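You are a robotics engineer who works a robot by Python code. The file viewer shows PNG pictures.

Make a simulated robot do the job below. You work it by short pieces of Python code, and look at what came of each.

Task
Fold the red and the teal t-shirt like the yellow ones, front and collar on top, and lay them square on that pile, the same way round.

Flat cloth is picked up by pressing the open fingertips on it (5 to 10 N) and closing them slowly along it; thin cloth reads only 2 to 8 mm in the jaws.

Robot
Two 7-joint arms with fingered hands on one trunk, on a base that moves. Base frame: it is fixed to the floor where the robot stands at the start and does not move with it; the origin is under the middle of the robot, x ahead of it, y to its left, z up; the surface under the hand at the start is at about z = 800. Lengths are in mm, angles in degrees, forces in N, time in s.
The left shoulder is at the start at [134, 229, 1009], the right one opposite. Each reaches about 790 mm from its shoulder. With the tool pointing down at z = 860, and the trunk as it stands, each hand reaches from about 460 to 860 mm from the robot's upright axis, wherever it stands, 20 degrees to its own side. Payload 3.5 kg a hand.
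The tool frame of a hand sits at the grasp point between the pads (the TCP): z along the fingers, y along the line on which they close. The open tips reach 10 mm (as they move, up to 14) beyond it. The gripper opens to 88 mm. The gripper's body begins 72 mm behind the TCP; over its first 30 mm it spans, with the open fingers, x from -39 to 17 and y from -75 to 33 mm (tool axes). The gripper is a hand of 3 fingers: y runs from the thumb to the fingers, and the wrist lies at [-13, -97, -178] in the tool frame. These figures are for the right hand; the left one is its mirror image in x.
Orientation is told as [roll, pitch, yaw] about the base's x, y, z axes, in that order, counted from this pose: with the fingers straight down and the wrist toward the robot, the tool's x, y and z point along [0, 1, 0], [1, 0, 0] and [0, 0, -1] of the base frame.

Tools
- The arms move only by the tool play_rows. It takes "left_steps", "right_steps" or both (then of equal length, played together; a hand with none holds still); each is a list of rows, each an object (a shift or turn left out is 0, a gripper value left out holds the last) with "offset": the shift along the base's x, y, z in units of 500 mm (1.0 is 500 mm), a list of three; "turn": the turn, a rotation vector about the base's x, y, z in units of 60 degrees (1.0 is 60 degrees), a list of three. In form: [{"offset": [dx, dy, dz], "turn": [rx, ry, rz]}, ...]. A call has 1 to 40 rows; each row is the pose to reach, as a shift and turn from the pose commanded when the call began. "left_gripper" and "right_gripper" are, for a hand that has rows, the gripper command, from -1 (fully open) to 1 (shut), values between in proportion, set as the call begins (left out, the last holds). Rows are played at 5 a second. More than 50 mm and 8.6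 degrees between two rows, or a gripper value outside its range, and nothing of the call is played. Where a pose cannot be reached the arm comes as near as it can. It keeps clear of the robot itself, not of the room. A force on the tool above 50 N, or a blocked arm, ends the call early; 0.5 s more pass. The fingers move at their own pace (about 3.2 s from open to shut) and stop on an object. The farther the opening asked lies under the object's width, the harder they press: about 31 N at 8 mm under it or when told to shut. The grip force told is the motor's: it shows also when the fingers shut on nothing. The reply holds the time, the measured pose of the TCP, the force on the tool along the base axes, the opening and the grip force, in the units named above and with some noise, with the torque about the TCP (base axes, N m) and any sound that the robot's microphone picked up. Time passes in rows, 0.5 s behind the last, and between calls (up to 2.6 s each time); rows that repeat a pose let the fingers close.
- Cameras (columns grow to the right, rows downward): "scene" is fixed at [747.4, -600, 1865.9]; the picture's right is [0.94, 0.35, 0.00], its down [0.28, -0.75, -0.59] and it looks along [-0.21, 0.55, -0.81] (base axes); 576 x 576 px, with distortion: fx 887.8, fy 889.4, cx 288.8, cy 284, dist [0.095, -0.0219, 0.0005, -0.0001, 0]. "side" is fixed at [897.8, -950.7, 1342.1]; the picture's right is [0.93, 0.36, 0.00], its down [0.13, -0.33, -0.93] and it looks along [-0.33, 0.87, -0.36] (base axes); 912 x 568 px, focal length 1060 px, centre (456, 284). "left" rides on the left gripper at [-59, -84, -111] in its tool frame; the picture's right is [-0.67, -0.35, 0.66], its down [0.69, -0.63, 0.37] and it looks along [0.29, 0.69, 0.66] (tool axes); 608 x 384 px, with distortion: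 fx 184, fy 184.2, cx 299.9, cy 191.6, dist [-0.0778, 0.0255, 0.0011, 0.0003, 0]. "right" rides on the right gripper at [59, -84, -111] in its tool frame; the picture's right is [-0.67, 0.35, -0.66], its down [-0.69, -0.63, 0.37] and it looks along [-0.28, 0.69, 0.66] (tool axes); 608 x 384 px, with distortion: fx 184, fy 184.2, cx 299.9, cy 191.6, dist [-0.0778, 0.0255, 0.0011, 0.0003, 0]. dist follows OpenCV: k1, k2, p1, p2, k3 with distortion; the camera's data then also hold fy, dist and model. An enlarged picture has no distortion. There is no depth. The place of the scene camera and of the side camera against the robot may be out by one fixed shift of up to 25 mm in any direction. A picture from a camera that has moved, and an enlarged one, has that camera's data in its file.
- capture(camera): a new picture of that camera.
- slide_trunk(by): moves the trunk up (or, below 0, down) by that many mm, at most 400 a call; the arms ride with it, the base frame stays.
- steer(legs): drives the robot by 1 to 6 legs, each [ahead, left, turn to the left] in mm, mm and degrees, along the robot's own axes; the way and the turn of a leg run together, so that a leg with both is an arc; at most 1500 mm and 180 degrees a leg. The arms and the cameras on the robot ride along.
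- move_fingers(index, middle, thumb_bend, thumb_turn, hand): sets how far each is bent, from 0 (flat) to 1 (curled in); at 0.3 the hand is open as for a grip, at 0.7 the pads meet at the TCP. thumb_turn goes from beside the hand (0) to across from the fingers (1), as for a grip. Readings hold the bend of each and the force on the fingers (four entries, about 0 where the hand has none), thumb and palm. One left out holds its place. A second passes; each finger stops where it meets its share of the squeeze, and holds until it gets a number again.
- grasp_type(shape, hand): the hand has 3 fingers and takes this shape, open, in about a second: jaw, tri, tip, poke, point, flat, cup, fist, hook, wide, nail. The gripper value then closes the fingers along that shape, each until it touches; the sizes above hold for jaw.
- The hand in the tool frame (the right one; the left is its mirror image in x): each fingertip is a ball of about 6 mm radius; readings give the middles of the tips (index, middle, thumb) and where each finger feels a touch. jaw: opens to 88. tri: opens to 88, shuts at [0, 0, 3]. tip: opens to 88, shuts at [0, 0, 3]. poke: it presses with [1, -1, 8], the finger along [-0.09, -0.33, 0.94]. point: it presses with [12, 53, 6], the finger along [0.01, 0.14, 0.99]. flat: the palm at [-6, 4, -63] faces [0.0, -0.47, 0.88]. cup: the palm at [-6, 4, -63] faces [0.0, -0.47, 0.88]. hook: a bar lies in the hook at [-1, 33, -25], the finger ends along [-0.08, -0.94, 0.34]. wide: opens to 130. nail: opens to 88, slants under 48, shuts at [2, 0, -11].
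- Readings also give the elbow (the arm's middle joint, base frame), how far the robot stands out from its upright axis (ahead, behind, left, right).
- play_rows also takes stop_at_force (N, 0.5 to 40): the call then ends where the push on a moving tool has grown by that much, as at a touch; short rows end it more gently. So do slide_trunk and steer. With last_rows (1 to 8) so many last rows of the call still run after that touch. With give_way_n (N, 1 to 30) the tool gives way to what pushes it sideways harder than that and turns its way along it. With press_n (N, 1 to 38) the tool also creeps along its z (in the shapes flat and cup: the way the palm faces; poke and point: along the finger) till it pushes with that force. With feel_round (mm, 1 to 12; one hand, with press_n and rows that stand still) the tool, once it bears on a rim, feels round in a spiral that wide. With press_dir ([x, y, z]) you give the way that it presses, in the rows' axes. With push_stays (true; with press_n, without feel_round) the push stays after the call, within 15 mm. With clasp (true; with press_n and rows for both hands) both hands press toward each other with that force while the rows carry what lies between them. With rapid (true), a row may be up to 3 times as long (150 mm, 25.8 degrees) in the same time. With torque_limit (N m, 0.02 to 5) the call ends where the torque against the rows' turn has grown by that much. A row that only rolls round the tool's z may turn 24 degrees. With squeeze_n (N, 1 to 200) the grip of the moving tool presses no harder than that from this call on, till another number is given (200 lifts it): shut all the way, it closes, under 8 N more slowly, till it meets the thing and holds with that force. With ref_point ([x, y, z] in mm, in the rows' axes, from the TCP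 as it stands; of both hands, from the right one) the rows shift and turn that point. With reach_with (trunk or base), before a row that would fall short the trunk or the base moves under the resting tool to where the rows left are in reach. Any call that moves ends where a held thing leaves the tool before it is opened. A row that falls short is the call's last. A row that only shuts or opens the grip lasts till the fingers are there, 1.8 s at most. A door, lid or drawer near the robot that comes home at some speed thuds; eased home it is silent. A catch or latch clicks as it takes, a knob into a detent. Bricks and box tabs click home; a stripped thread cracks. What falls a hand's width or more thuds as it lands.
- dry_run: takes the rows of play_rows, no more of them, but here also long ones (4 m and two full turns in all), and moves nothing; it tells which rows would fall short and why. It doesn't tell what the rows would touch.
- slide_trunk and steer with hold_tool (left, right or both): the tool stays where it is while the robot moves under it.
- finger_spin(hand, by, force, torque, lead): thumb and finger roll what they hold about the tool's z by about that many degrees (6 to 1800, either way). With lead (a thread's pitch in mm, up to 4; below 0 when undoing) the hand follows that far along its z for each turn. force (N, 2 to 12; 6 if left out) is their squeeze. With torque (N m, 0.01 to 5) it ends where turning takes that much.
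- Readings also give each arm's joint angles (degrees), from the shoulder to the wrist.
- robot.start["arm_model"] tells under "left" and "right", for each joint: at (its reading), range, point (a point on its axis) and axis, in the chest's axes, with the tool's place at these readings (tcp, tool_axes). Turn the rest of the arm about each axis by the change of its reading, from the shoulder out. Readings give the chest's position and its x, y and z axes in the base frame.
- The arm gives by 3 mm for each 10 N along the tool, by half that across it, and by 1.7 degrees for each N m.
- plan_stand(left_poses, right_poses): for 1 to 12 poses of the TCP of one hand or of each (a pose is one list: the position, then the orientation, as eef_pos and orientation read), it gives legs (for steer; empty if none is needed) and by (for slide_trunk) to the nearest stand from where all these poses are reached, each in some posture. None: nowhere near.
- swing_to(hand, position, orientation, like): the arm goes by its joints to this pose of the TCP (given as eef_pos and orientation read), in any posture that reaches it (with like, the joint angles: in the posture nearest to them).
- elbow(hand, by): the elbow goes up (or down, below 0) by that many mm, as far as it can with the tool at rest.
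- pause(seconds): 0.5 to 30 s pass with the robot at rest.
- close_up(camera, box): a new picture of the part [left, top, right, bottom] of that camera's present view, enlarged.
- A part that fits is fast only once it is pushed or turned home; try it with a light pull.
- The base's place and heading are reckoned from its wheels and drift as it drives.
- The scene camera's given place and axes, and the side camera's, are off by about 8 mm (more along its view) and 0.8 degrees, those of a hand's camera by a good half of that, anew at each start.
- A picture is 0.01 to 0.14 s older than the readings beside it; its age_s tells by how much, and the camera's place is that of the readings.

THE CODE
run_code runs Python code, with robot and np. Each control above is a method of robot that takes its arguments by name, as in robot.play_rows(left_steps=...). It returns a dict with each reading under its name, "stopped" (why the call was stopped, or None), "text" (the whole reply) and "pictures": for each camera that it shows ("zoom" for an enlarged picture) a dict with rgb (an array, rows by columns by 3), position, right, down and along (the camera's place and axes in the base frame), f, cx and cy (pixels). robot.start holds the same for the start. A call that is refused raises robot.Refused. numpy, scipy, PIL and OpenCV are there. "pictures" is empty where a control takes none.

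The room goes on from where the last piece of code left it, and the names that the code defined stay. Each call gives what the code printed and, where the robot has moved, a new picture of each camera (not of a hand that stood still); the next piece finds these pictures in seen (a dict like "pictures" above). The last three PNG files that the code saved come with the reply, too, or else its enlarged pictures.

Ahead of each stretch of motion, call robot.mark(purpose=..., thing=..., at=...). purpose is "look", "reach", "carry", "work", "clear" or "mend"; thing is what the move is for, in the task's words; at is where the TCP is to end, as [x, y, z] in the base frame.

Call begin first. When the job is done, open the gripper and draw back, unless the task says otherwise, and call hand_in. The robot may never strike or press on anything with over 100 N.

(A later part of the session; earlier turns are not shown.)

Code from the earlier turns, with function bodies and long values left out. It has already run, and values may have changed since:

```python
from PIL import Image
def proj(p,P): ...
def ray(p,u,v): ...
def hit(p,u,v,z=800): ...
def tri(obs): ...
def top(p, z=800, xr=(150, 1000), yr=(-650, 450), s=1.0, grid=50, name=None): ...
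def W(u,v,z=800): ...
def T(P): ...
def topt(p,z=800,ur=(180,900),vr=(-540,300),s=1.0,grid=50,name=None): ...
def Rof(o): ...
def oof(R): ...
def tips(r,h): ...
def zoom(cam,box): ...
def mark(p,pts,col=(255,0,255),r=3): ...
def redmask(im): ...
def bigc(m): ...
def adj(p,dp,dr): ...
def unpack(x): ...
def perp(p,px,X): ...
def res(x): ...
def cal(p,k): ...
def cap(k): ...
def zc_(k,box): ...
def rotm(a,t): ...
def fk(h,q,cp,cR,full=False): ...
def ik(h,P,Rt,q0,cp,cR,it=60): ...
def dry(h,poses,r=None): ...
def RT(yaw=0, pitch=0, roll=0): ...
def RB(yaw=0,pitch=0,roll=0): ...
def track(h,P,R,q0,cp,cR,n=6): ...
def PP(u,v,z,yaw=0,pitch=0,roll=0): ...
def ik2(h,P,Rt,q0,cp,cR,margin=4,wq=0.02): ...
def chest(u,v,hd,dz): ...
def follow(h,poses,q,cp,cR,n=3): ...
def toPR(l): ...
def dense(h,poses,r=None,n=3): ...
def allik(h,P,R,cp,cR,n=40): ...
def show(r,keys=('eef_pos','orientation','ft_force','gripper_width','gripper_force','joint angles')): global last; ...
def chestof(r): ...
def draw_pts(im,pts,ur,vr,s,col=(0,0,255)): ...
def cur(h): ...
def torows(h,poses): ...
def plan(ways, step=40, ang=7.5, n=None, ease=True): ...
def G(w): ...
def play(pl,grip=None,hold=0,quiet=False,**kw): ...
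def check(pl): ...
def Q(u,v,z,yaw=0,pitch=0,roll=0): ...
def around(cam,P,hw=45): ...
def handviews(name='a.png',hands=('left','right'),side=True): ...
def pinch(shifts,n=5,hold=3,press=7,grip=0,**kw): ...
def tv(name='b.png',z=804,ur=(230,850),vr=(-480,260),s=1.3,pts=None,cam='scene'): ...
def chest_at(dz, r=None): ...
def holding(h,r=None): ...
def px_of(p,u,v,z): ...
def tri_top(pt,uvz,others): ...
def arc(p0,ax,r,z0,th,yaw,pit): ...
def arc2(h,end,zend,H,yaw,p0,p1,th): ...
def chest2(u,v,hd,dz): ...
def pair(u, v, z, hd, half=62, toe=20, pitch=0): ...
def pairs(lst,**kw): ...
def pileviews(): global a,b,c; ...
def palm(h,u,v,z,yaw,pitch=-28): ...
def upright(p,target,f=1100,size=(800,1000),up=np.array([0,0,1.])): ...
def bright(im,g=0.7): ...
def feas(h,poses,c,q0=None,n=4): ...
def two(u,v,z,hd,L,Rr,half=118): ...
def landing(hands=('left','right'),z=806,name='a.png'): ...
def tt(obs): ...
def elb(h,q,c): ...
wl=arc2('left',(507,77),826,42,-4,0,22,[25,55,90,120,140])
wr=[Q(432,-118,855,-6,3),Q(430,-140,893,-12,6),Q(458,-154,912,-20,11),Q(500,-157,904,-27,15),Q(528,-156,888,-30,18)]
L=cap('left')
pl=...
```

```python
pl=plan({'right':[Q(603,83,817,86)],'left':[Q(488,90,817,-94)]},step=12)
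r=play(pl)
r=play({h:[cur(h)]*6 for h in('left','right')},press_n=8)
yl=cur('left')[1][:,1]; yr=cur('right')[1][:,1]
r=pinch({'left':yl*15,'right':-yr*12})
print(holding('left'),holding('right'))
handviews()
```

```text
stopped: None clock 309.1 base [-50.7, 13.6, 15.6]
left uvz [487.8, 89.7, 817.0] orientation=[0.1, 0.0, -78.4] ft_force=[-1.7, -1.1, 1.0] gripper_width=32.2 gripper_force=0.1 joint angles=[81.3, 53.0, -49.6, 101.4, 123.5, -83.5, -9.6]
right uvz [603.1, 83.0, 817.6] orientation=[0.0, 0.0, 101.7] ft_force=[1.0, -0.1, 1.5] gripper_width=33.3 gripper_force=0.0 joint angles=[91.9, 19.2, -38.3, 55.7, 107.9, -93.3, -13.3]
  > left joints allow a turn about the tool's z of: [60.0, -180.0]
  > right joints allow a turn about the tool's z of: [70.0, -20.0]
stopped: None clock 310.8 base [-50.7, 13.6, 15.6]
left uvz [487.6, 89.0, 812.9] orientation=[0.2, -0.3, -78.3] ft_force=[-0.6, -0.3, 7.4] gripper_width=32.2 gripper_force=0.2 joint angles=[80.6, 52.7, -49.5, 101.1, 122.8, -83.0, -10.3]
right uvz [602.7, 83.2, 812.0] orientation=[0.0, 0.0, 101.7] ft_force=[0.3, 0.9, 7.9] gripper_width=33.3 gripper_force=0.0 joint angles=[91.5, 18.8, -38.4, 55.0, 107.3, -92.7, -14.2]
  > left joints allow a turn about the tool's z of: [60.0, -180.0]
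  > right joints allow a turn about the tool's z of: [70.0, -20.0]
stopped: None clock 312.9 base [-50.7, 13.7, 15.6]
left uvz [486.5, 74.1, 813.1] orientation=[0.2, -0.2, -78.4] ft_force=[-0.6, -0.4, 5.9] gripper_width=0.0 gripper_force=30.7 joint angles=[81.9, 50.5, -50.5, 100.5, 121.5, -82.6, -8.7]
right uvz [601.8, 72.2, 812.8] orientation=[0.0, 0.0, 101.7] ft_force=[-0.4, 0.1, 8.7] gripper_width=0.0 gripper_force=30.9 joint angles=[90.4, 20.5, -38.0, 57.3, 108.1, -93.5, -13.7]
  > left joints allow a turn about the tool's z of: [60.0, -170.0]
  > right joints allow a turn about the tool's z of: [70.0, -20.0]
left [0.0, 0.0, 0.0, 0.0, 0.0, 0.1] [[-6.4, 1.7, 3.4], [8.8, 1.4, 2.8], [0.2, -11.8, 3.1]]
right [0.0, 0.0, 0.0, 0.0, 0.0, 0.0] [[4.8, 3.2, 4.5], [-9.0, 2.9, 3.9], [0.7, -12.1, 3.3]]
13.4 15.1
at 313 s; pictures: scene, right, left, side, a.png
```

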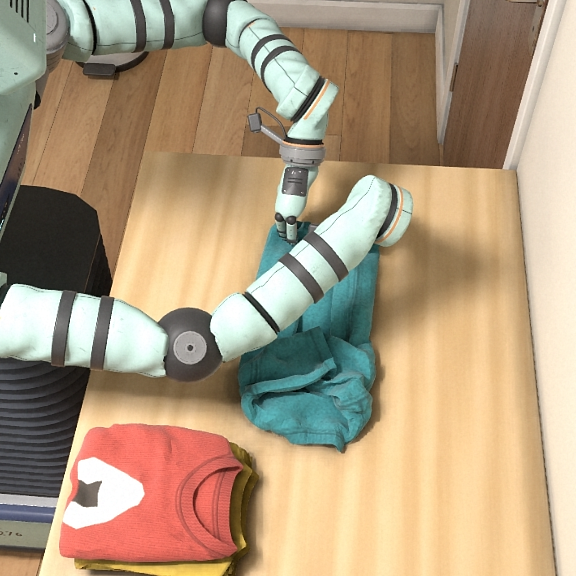

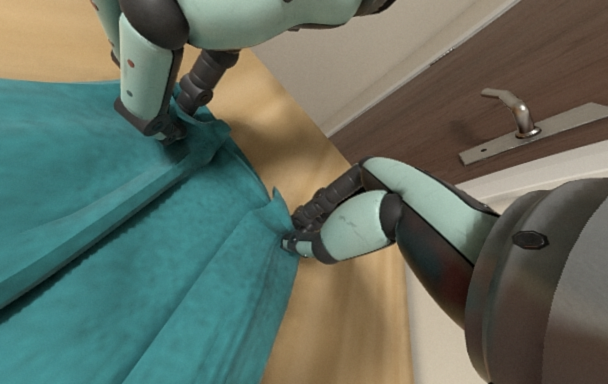

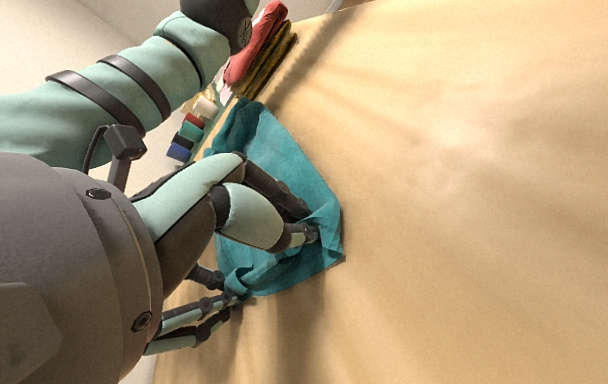

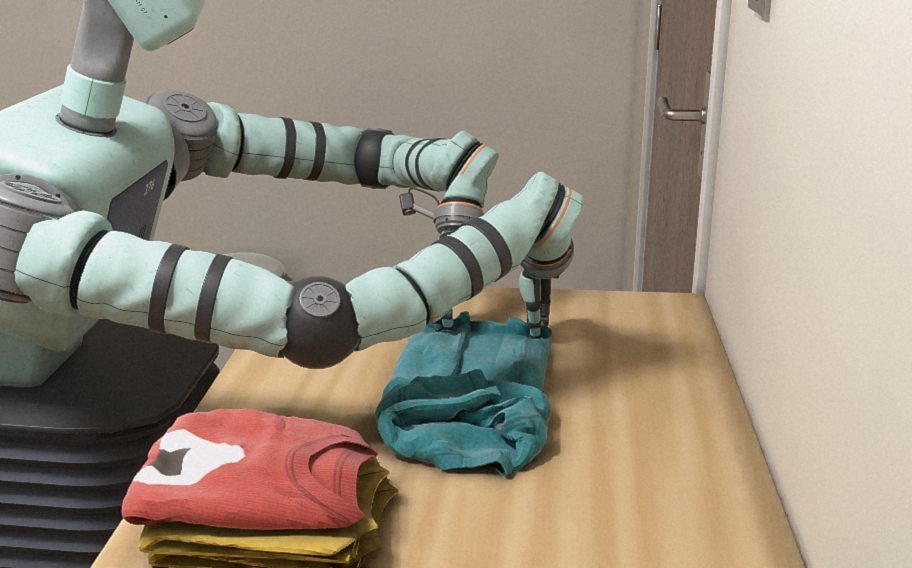

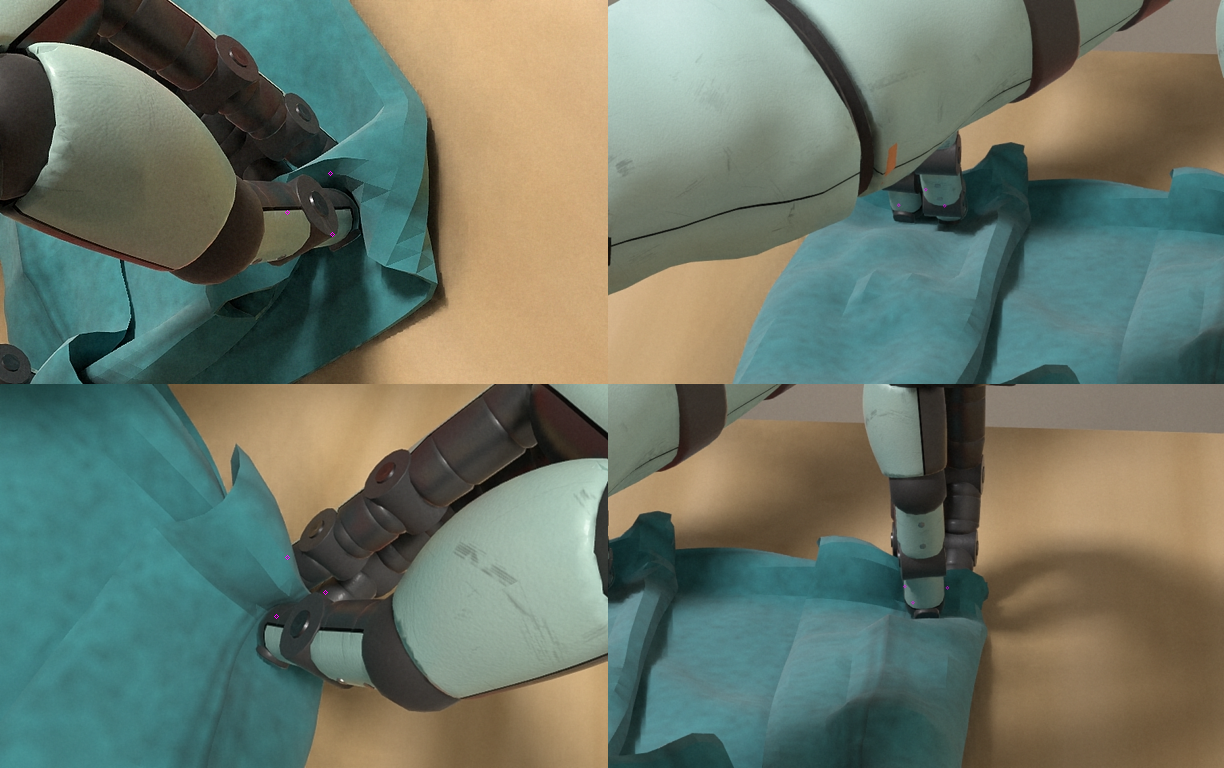

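```python
robot.mark(purpose="work",thing="teal t-shirt half fold",at=list(W(588,-212,860)))
sL=T(cur('left')[0]); sR=T(cur('right')[0])
def harc(s0,end,zend,H,yaw,p0,p1,th):
    out=[]
    for t in th:
        f=(1-np.cos(np.radians(t)))/2; k=t/180
        out.append(Q(s0[0]+(end[0]-s0[0])*f,s0[1]+(end[1]-s0[1])*f,s0[2]+(zend-s0[2])*k+H*np.sin(np.radians(t)),yaw,p0+(p1-p0)*k))
    return out
th=[12,25,40]
pl=plan({'left':harc(sL,(476,-208),858,122,-94,0,20,th),'right':harc(sR,(591,-212),858,122,86,0,-20,th)},step=22)
if check(pl):
    r=play(pl); print(holding('left'),holding('right'),T(last['right_elbow']))
    a=around('left',cur('left')[0],110); b=zc_('side',[380,240,600,380])
    Image.fromarray(bright(a['rgb'])).save('a.png'); Image.fromarray(bright(b['rgb'])).save('b.png')
```

```text
dry: every row is in reach
stopped: None clock 314.9 base [-50.7, 13.7, 15.6]
left uvz [485.1, 40.6, 898.9] orientation=[-0.2, 4.5, -78.0] ft_force=[-0.2, -0.4, 0.8] gripper_width=0.0 gripper_force=31.4 joint angles=[98.1, 47.6, -53.9, 96.6, 130.0, -91.0, 3.5]
right uvz [600.7, 37.7, 898.0] orientation=[0.1, -4.3, 101.7] ft_force=[1.5, -0.1, 0.2] gripper_width=0.0 gripper_force=31.0 joint angles=[93.9, 28.3, -33.8, 63.9, 118.2, -100.6, -7.1]
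  > left joints allow a turn about the tool's z of: [50.0, -170.0]
  > right joints allow a turn about the tool's z of: [70.0, -30.0]
13.8 13.1 [ 390.84171446 -235.54989755  961.        ]
at 315 s; pictures: scene, right, left, side, a.png, b.png
```

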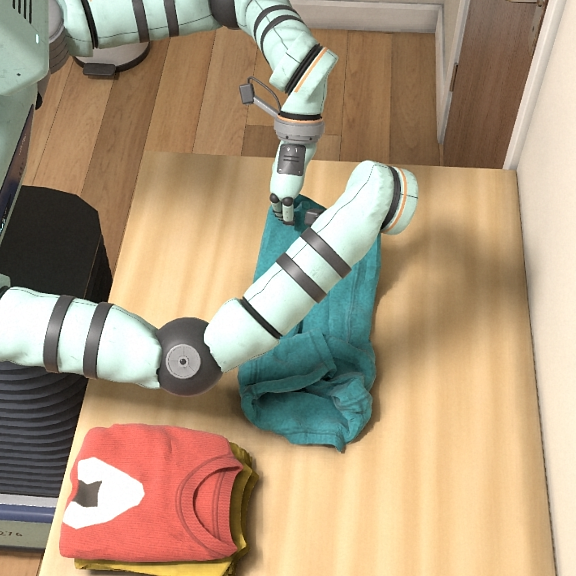

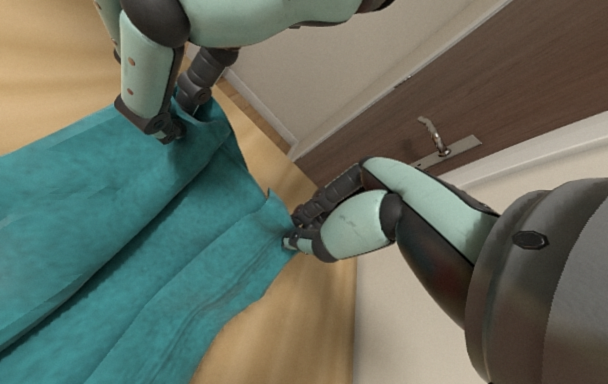

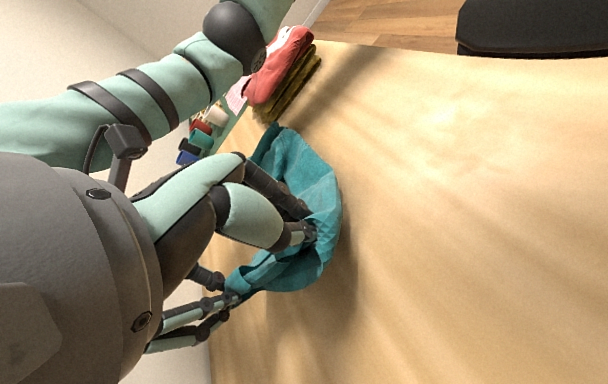

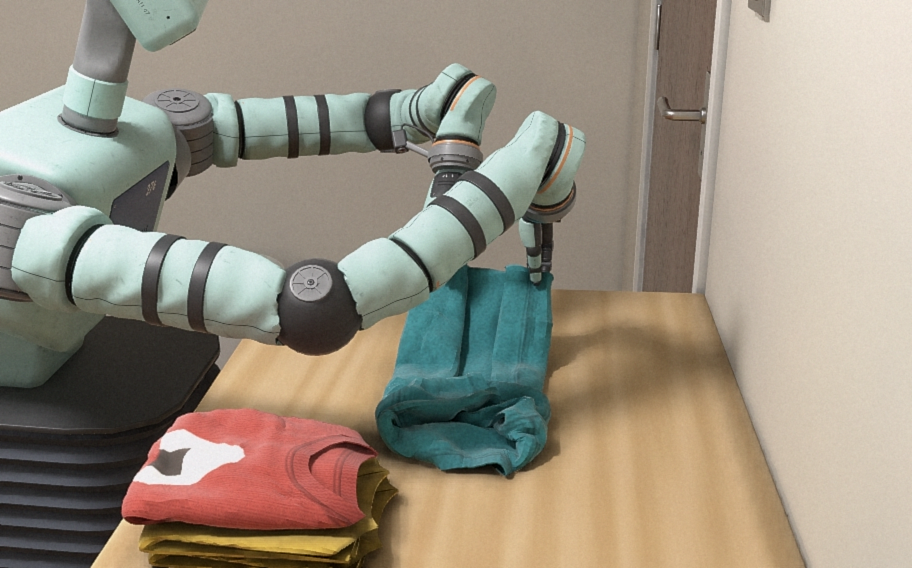

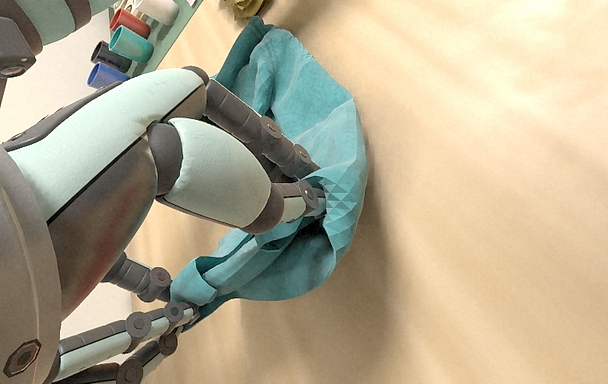

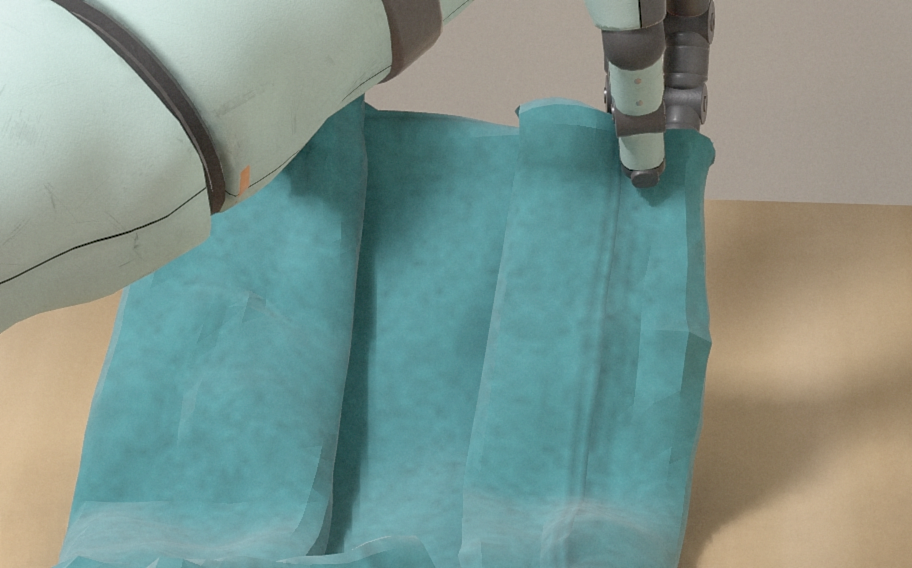

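```python
th=[65,90,115,140,160,180]
pl=plan({'left':harc(sL,(477,-207),860,118,-94,0,20,th),'right':harc(sR,(592,-211),860,118,86,0,-12,th)},step=28)
if check(pl):
    r=play(pl); print(holding('left'),holding('right'),T(last['right_elbow']))
    Image.fromarray(zc_('side',[310,280,720,500])['rgb']).save('a.png'); tv(ur=(330,760),vr=(-300,160),s=2)
```

```text
dry: left hand would fall short: row 9, 10, 11, 12 (row 9: the arm would meet the robot's body; short by 10.0 mm and 0.0 degrees; no clear posture reaches the last pose from here; it does with the base 71.0 mm ahead and -71.0 to the left; with reach_with the robot looks for a place from which the rows are in reach)
at 315 s; pictures: scene, side
```

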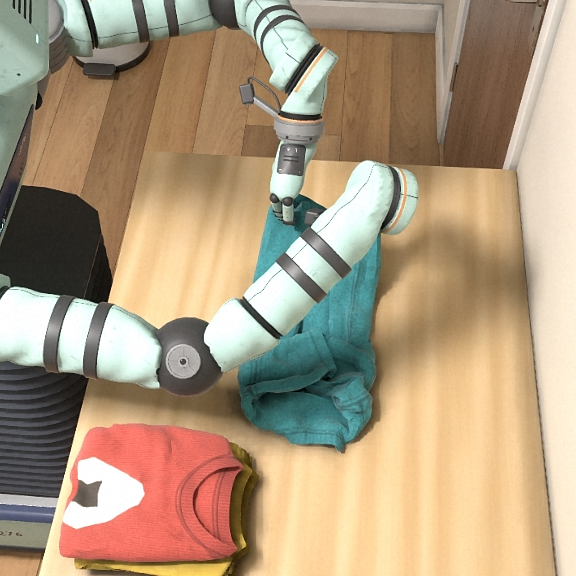

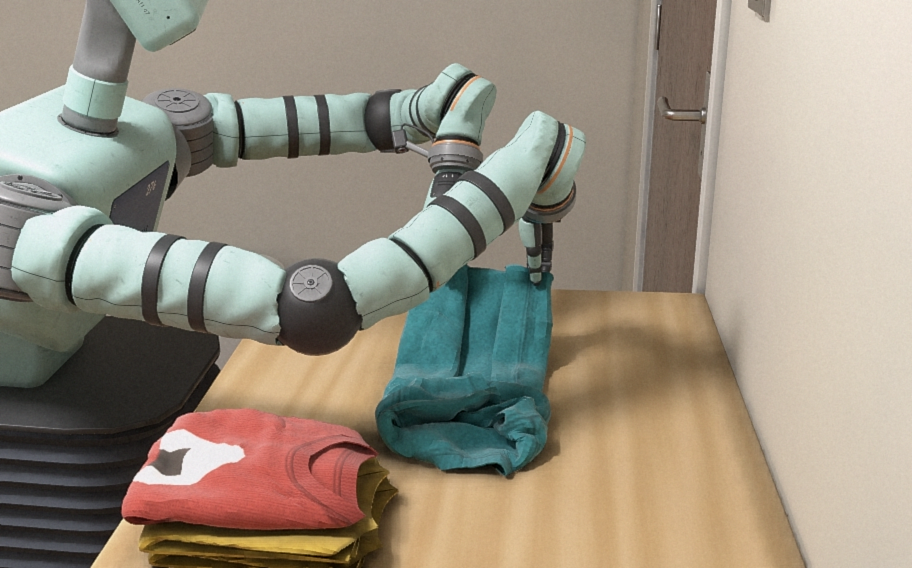

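```python
for pL,pR,yL in [(10,-12,-94),(5,-12,-94),(0,-12,-94),(10,-20,-94),(5,-20,-86),(0,-20,-90)]:
    wl=[Q(*T(p[0]),yL,4.5+(pL-4.5)*(t-40)/140) for p,t in zip(harc(sL,(477,-207),860,118,-94,0,20,th),th)]
    pl=plan({'left':wl,'right':harc(sR,(592,-211),860,118,86,0,pR,th)},step=28)
    print(pL,pR,yL); check(pl)
```

```text
10 -12 -94
dry: every row is in reach
5 -12 -94
dry: every row is in reach
0 -12 -94
dry: every row is in reach
10 -20 -94
dry: every row is in reach
5 -20 -86
dry: every row is in reach
0 -20 -90
dry: every row is in reach
at 315 s; pictures: scene, side
```

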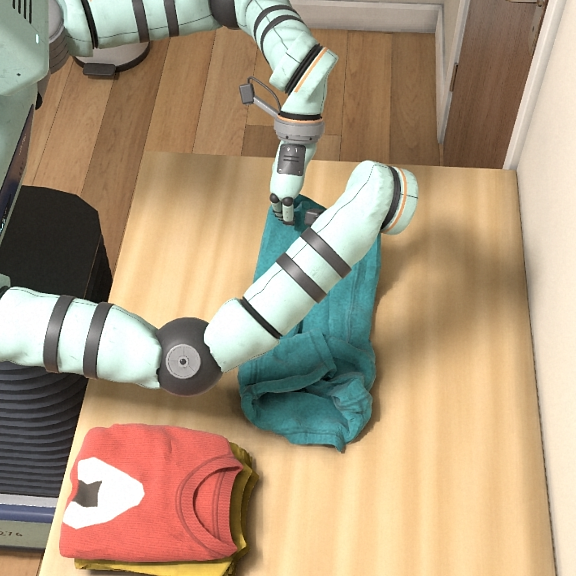

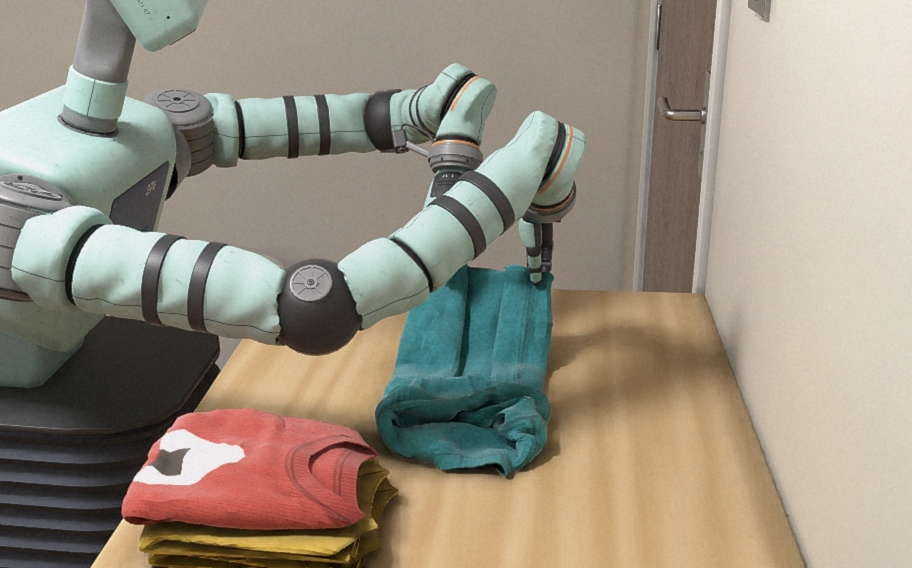

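```python
pL=10
wl=[Q(*T(p[0]),-94,4.5+(pL-4.5)*(t-40)/140) for p,t in zip(harc(sL,(477,-207),860,118,-94,0,20,th),th)]
pl=plan({'left':wl,'right':harc(sR,(592,-211),860,118,86,0,-12,th)},step=28)
r=play(pl); print(holding('left'),holding('right'),T(last['right_elbow']))
Image.fromarray(zc_('side',[310,280,720,500])['rgb']).save('a.png'); tv(ur=(330,760),vr=(-300,160),s=2)
```

```text
stopped: None clock 318.6 base [-50.7, 13.6, 15.6]
left uvz [477.8, -205.9, 859.3] orientation=[0.0, 10.2, -78.6] ft_force=[-1.3, 0.2, 0.8] gripper_width=0.0 gripper_force=30.9 joint angles=[115.3, 0.3, -62.3, 45.3, 119.8, -87.4, -1.3]
right uvz [591.7, -210.2, 859.1] orientation=[-0.1, -12.0, 101.8] ft_force=[-0.2, -0.6, 1.2] gripper_width=0.0 gripper_force=30.8 joint angles=[72.2, 52.6, -18.3, 68.7, 139.8, -112.1, -24.7]
  > left joints allow a turn about the tool's z of: [0.0, -40.0]
  > right joints allow a turn about the tool's z of: [70.0, -30.0]
13.5 13.1 [ 322.93714856 -384.74094932  921.        ]
at 319 s; pictures: scene, right, left, side, a.png, b.png
```

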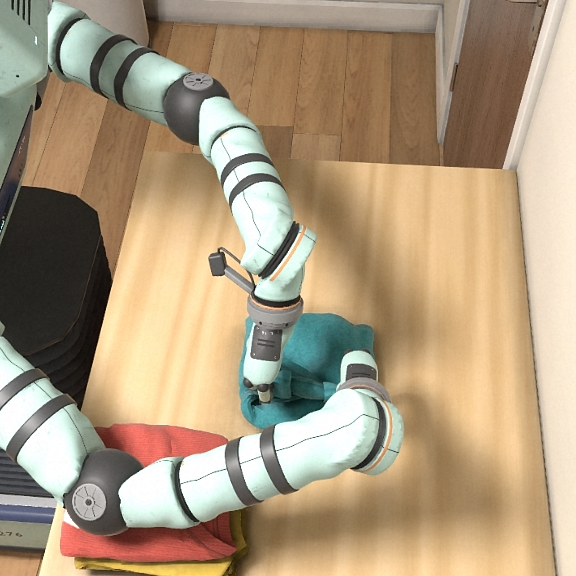

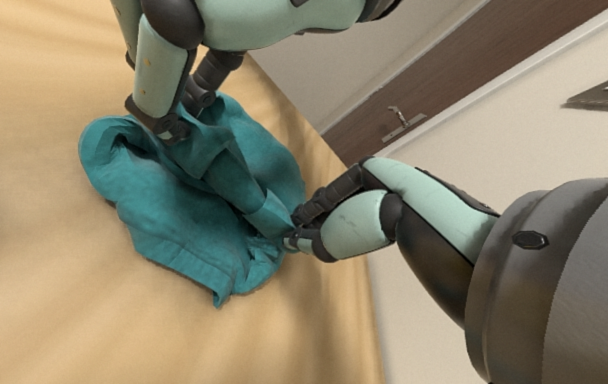

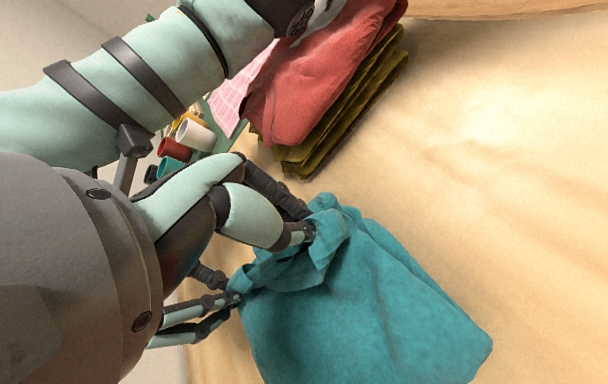

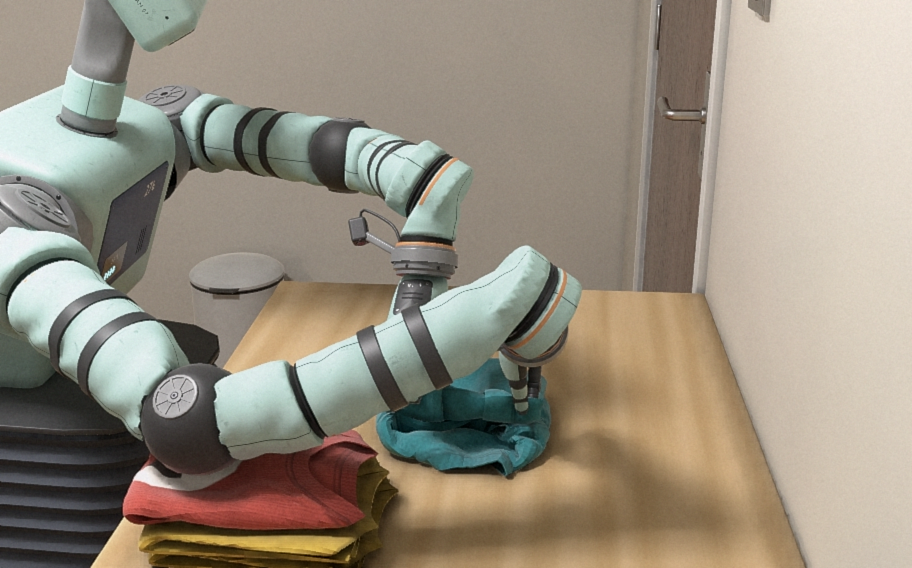

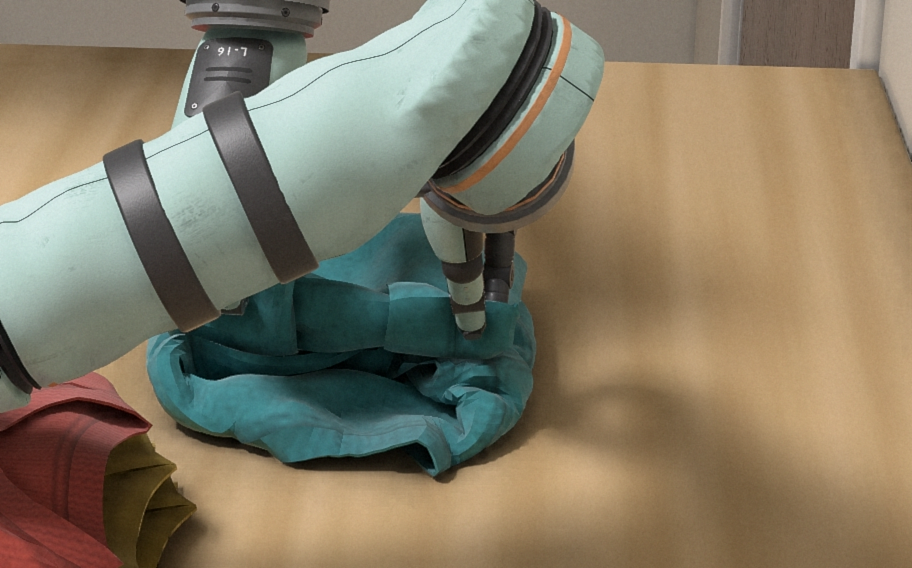

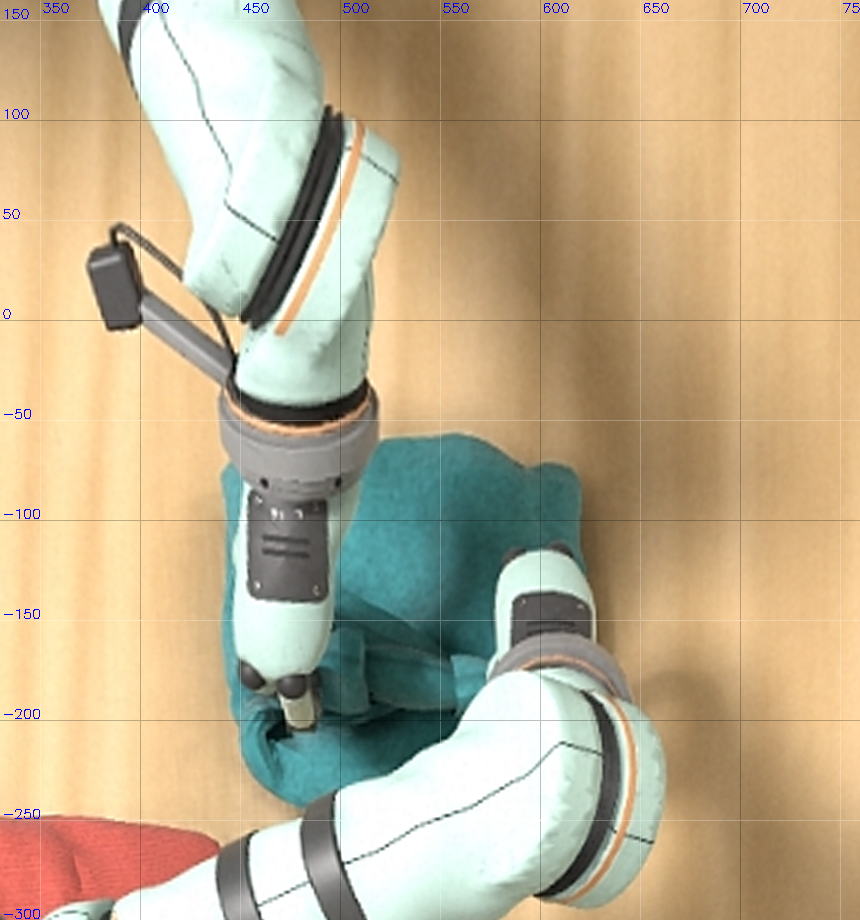

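```python
robot.mark(purpose="work",thing="teal t-shirt half fold",at=list(cur('right')[0]))
r=robot.elbow(hand='right',by=45); show(r); print(T(last['right_elbow']))
r=robot.steer(legs=[[0,-80,0]],hold_tool='both'); show(r); print(T(last['right_elbow']))
r=robot.slide_trunk(by=65,hold_tool='both'); show(r); print(T(last['right_elbow']),holding('left'),holding('right'))
Image.fromarray(zc_('side',[110,330,590,568])['rgb']).save('a.png')
```

```text
stopped: None clock 319.7 base [-50.7, 13.6, 15.6]
left uvz [477.7, -206.2, 859.0] orientation=[0.0, 10.2, -78.7] ft_force=[-1.1, 0.6, 0.9] gripper_width=0.0 gripper_force=31.1 joint angles=[115.3, 0.2, -62.3, 45.2, 119.8, -87.4, -1.4]
right uvz [592.4, -210.0, 859.3] orientation=[-0.1, -12.0, 101.8] ft_force=[0.3, -0.5, 1.0] gripper_width=0.0 gripper_force=31.0 joint angles=[78.1, 61.5, -37.5, 68.8, 148.5, -98.4, -35.0]
[ 316.021247   -405.64956729  961.        ]
stopped: None clock 322.2 base [-20.6, -61.5, 15.5]
left uvz [476.7, -204.6, 860.1] orientation=[0.1, 10.2, -78.7] ft_force=[-0.3, 0.1, 0.7] gripper_width=0.0 gripper_force=31.0 joint angles=[109.7, 18.3, -64.8, 71.4, 120.6, -86.6, 6.2]
right uvz [591.9, -208.9, 859.2] orientation=[-0.1, -12.0, 101.8] ft_force=[0.8, -1.7, 0.5] gripper_width=0.0 gripper_force=31.0 joint angles=[80.7, 55.3, -39.4, 74.6, 139.9, -90.3, -28.9]
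[ 335.61305456 -457.9005106   952.        ]
stopped: None clock 324.0 base [-20.6, -61.4, 15.5]
left uvz [477.2, -205.0, 858.8] orientation=[0.0, 10.2, -78.7] ft_force=[-1.3, 0.0, 1.2] gripper_width=0.0 gripper_force=30.6 joint angles=[97.2, 11.4, -67.2, 60.3, 115.3, -80.4, -6.2]
right uvz [592.5, -209.1, 857.9] orientation=[0.0, -12.1, 101.8] ft_force=[0.4, -1.7, 1.6] gripper_width=0.0 gripper_force=30.7 joint angles=[72.9, 44.7, -41.5, 59.3, 136.3, -88.8, -42.0]
[ 316.23449815 -423.36832921  999.        ] 13.5 13.1
at 325 s; pictures: scene, side, a.png
```

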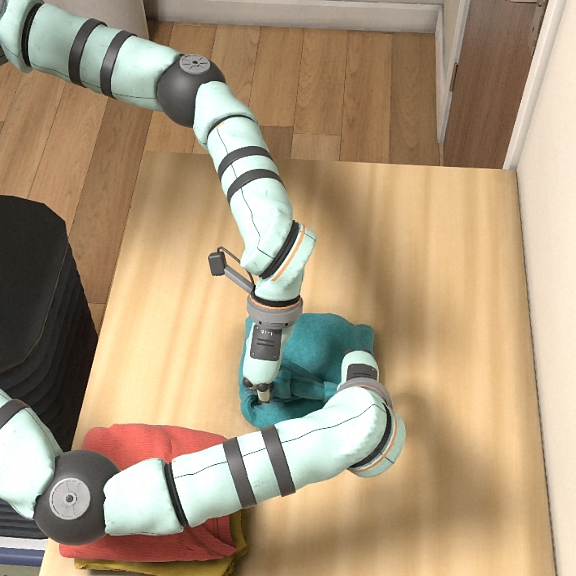

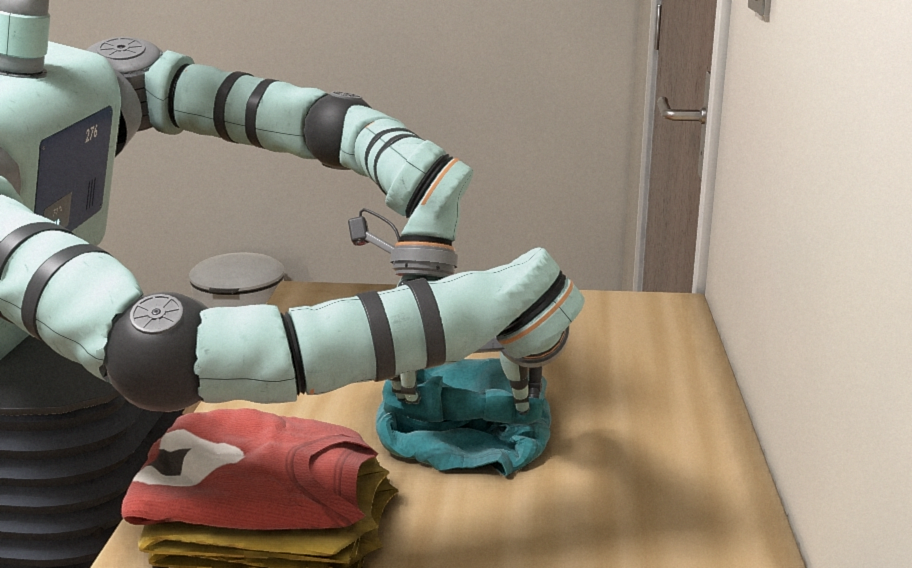

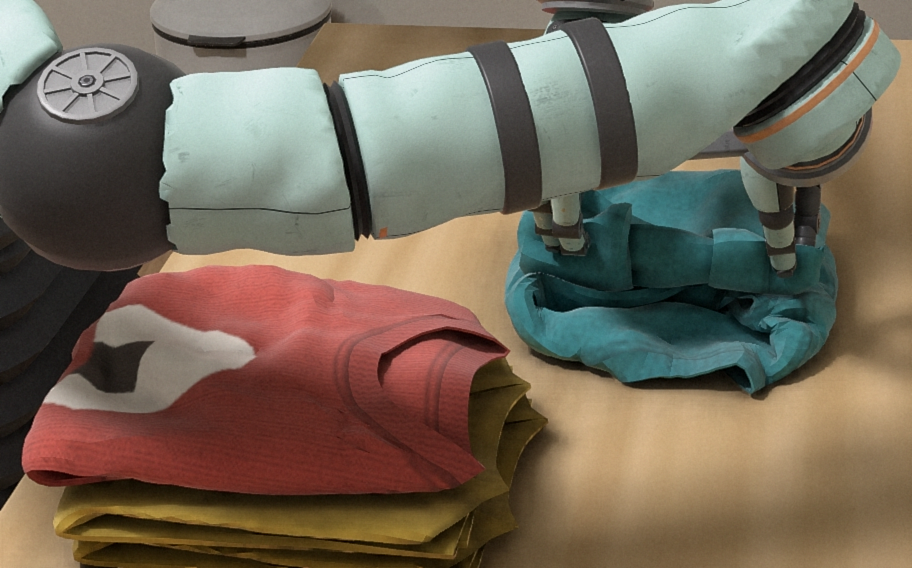

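```python
robot.mark(purpose="clear",thing="teal t-shirt",at=list(W(560,-215,960)))
pl=plan({'right':[Q(592,-212,853,86,-24)],'left':[Q(479,-209,853,-94,22)]},step=14,ang=5)
if check(pl):
    r=play(pl)
    pl=plan({'right':[Q(592,-220,851,86,-24),Q(591,-254,847,86,-22),Q(591,-268,868,86,-16),Q(590,-255,925,86,-6),Q(585,-215,965,86,0)],
             'left':[Q(480,-217,851,-94,22),Q(489,-250,848,-92,20),Q(495,-260,872,-88,14),Q(490,-225,935,-80,4),Q(450,-60,975,-60,0)]},step=20)
    pl={h:[cur(h)]*1+p for h,p in pl.items()}
    print(len(pl['left']))
    if check(pl):
        r=play(pl,{'left':26,'right':26}); print(T(last['right_elbow']))
        Image.fromarray(zc_('side',[310,280,720,500])['rgb']).save('a.png'); tv(ur=(330,760),vr=(-300,160),s=2)
```

```text
dry: every row is in reach
stopped: None clock 326.2 base [-20.6, -61.4, 15.5]
left uvz [479.0, -209.3, 853.6] orientation=[-0.2, 22.1, -78.3] ft_force=[-1.9, 0.5, 2.0] gripper_width=0.0 gripper_force=31.5 joint angles=[103.0, 2.1, -70.7, 45.6, 118.7, -90.5, -4.2]
right uvz [591.8, -212.7, 853.9] orientation=[-0.3, -23.8, 101.8] ft_force=[-0.3, -1.7, 2.3] gripper_width=0.0 gripper_force=31.3 joint angles=[67.7, 43.1, -34.7, 55.7, 143.5, -89.1, -50.4]
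  > left joints allow a turn about the tool's z of: [10.0, -70.0]
  > right joints allow a turn about the tool's z of: [70.0, -20.0]
17
dry: left hand would fall short: row 3, 4, 5 (row 3: the arm would meet the robot's body; short by 6.0 mm and 0.0 degrees; another posture of the arm reaches the last pose; with reach_with the robot looks for a place from which the rows are in reach)
at 326 s; pictures: scene, right, left, side
```

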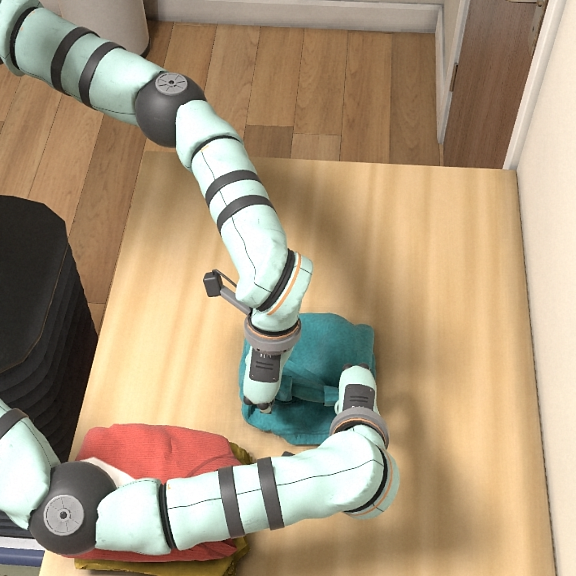

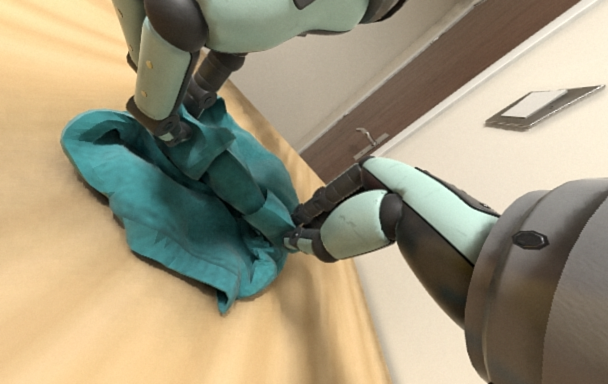

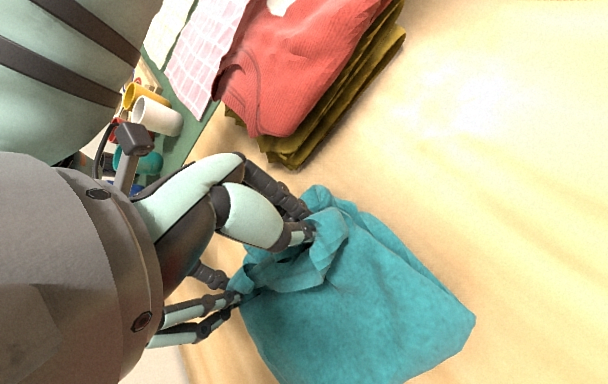

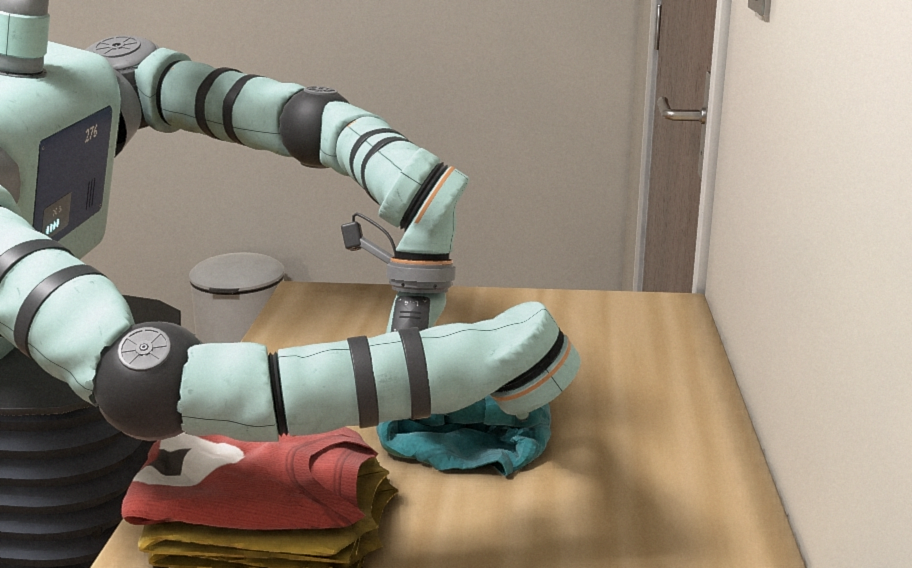

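```python
pl=plan({'right':[Q(592,-220,851,86,-23),Q(591,-254,847,86,-18),Q(591,-268,868,86,-12),Q(590,-255,925,86,-5),Q(585,-215,965,86,0)],
         'left':[Q(480,-217,851,-94,19),Q(487,-250,848,-92,7),Q(493,-261,872,-88,2),Q(488,-222,935,-80,0),Q(450,-60,975,-60,0)]},step=20)
pl={h:[cur(h)]*1+p for h,p in pl.items()}
if check(pl):
    r=play(pl,{'left':26,'right':26}); print(T(last['right_elbow']))
    Image.fromarray(zc_('side',[310,280,720,500])['rgb']).save('a.png'); tv(ur=(330,760),vr=(-300,160),s=2)
```

```text
dry: every row is in reach
stopped: None clock 331.6 base [-20.6, -61.4, 15.5]
left uvz [449.3, -60.5, 975.8] orientation=[0.3, 0.1, -44.4] ft_force=[-0.8, -0.9, -0.1] gripper_width=27.2 gripper_force=0.1 joint angles=[100.8, 52.1, -67.5, 110.5, 103.8, -70.3, 43.8]
right uvz [584.2, -214.8, 965.8] orientation=[0.1, -0.1, 101.6] ft_force=[2.7, -0.5, -0.4] gripper_width=27.2 gripper_force=0.1 joint angles=[87.7, 49.8, -47.8, 63.6, 139.2, -101.2, -22.7]
  > left joints allow a turn about the tool's z of: [80.0, -130.0]
  > right joints allow a turn about the tool's z of: [180.0, -30.0]
[ 329.83189264 -423.03536803 1076.        ]
at 332 s; pictures: scene, right, left, side, a.png, b.png
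```

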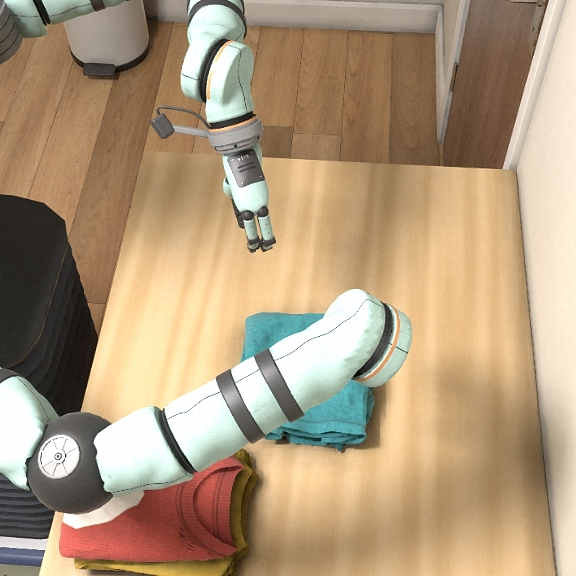

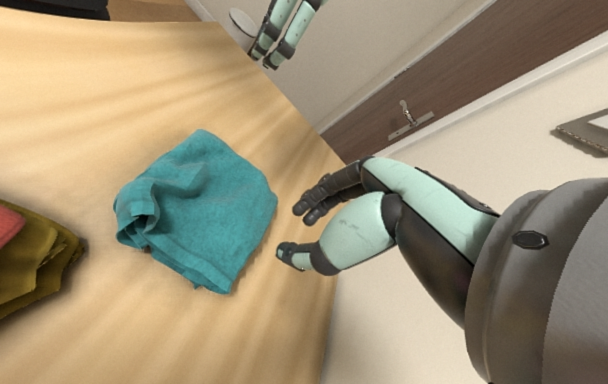

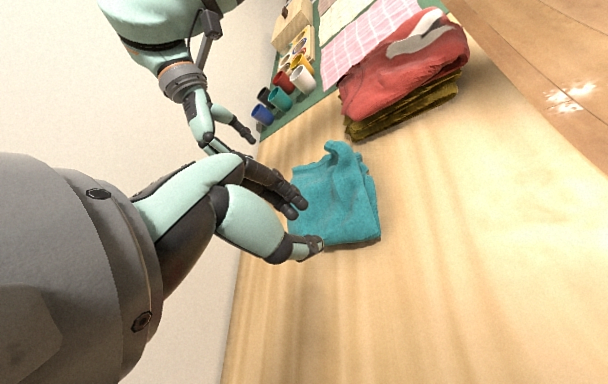

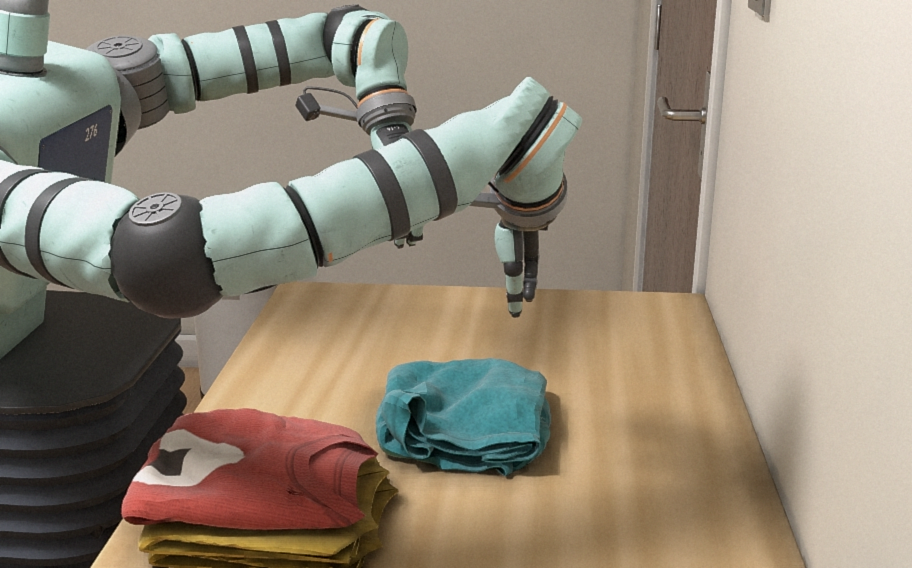

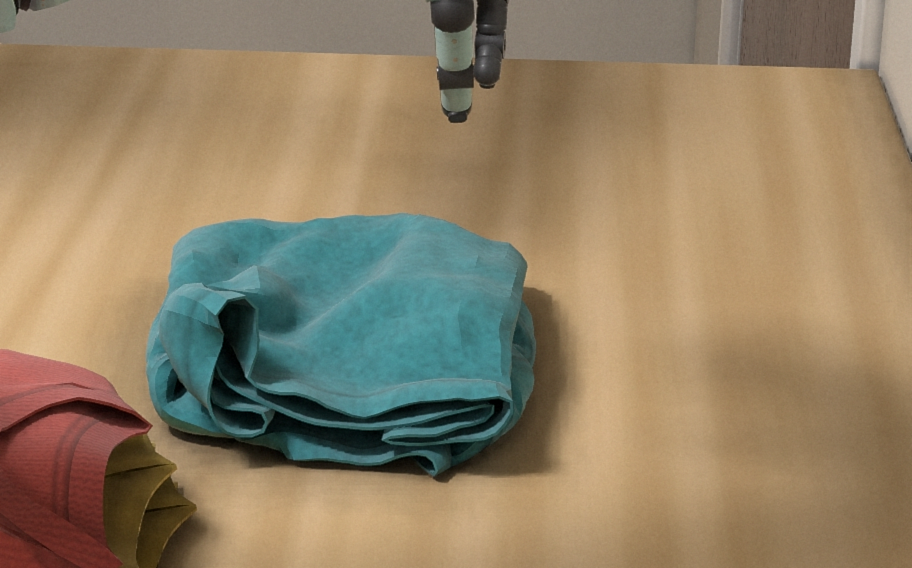

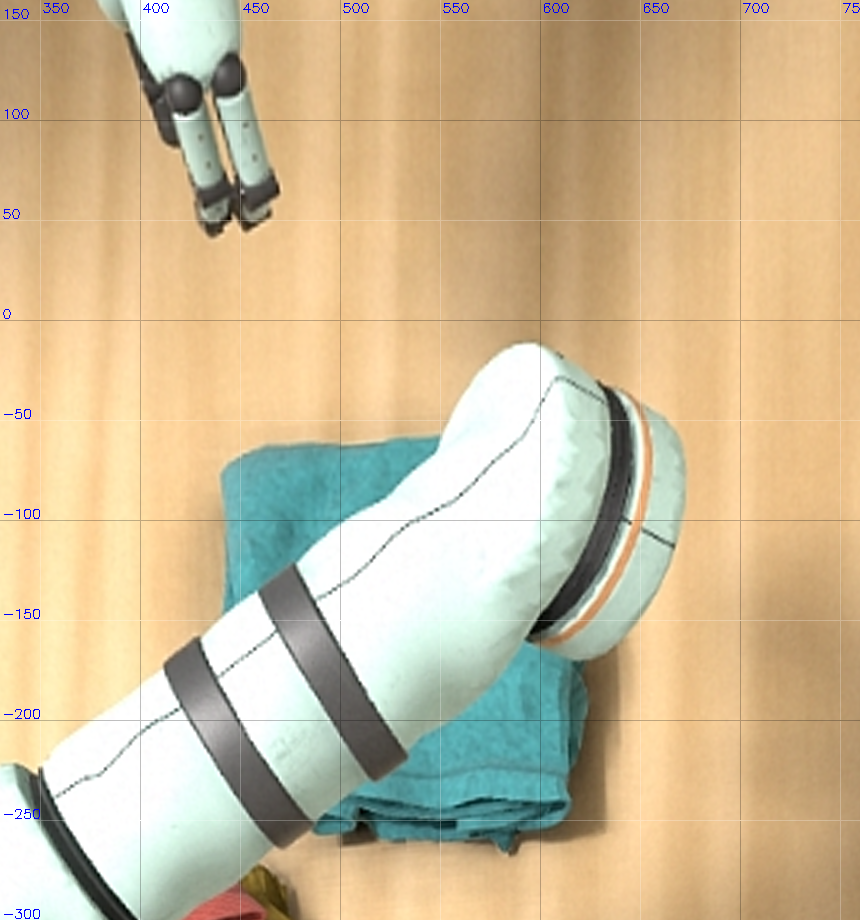

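```python
pr=zc_('right',[80,115,300,305]); pl_=zc_('left',[270,125,410,260]); ps=zc_('side',[365,350,565,480])
Image.fromarray(np.vstack([bright(pr['rgb']),bright(pl_['rgb'])])).save('a.png')
Image.fromarray(bright(ps['rgb'])).save('b.png')
Image.fromarray(np.hstack([topt(cap('left'),z=835,ur=(410,660),vr=(-290,-40),s=2.8),topt(cap('right'),z=835,ur=(410,660),vr=(-290,-40),s=2.8)])).save('c.png')
```

```text
at 332 s; pictures: a.png, b.png, c.png
```

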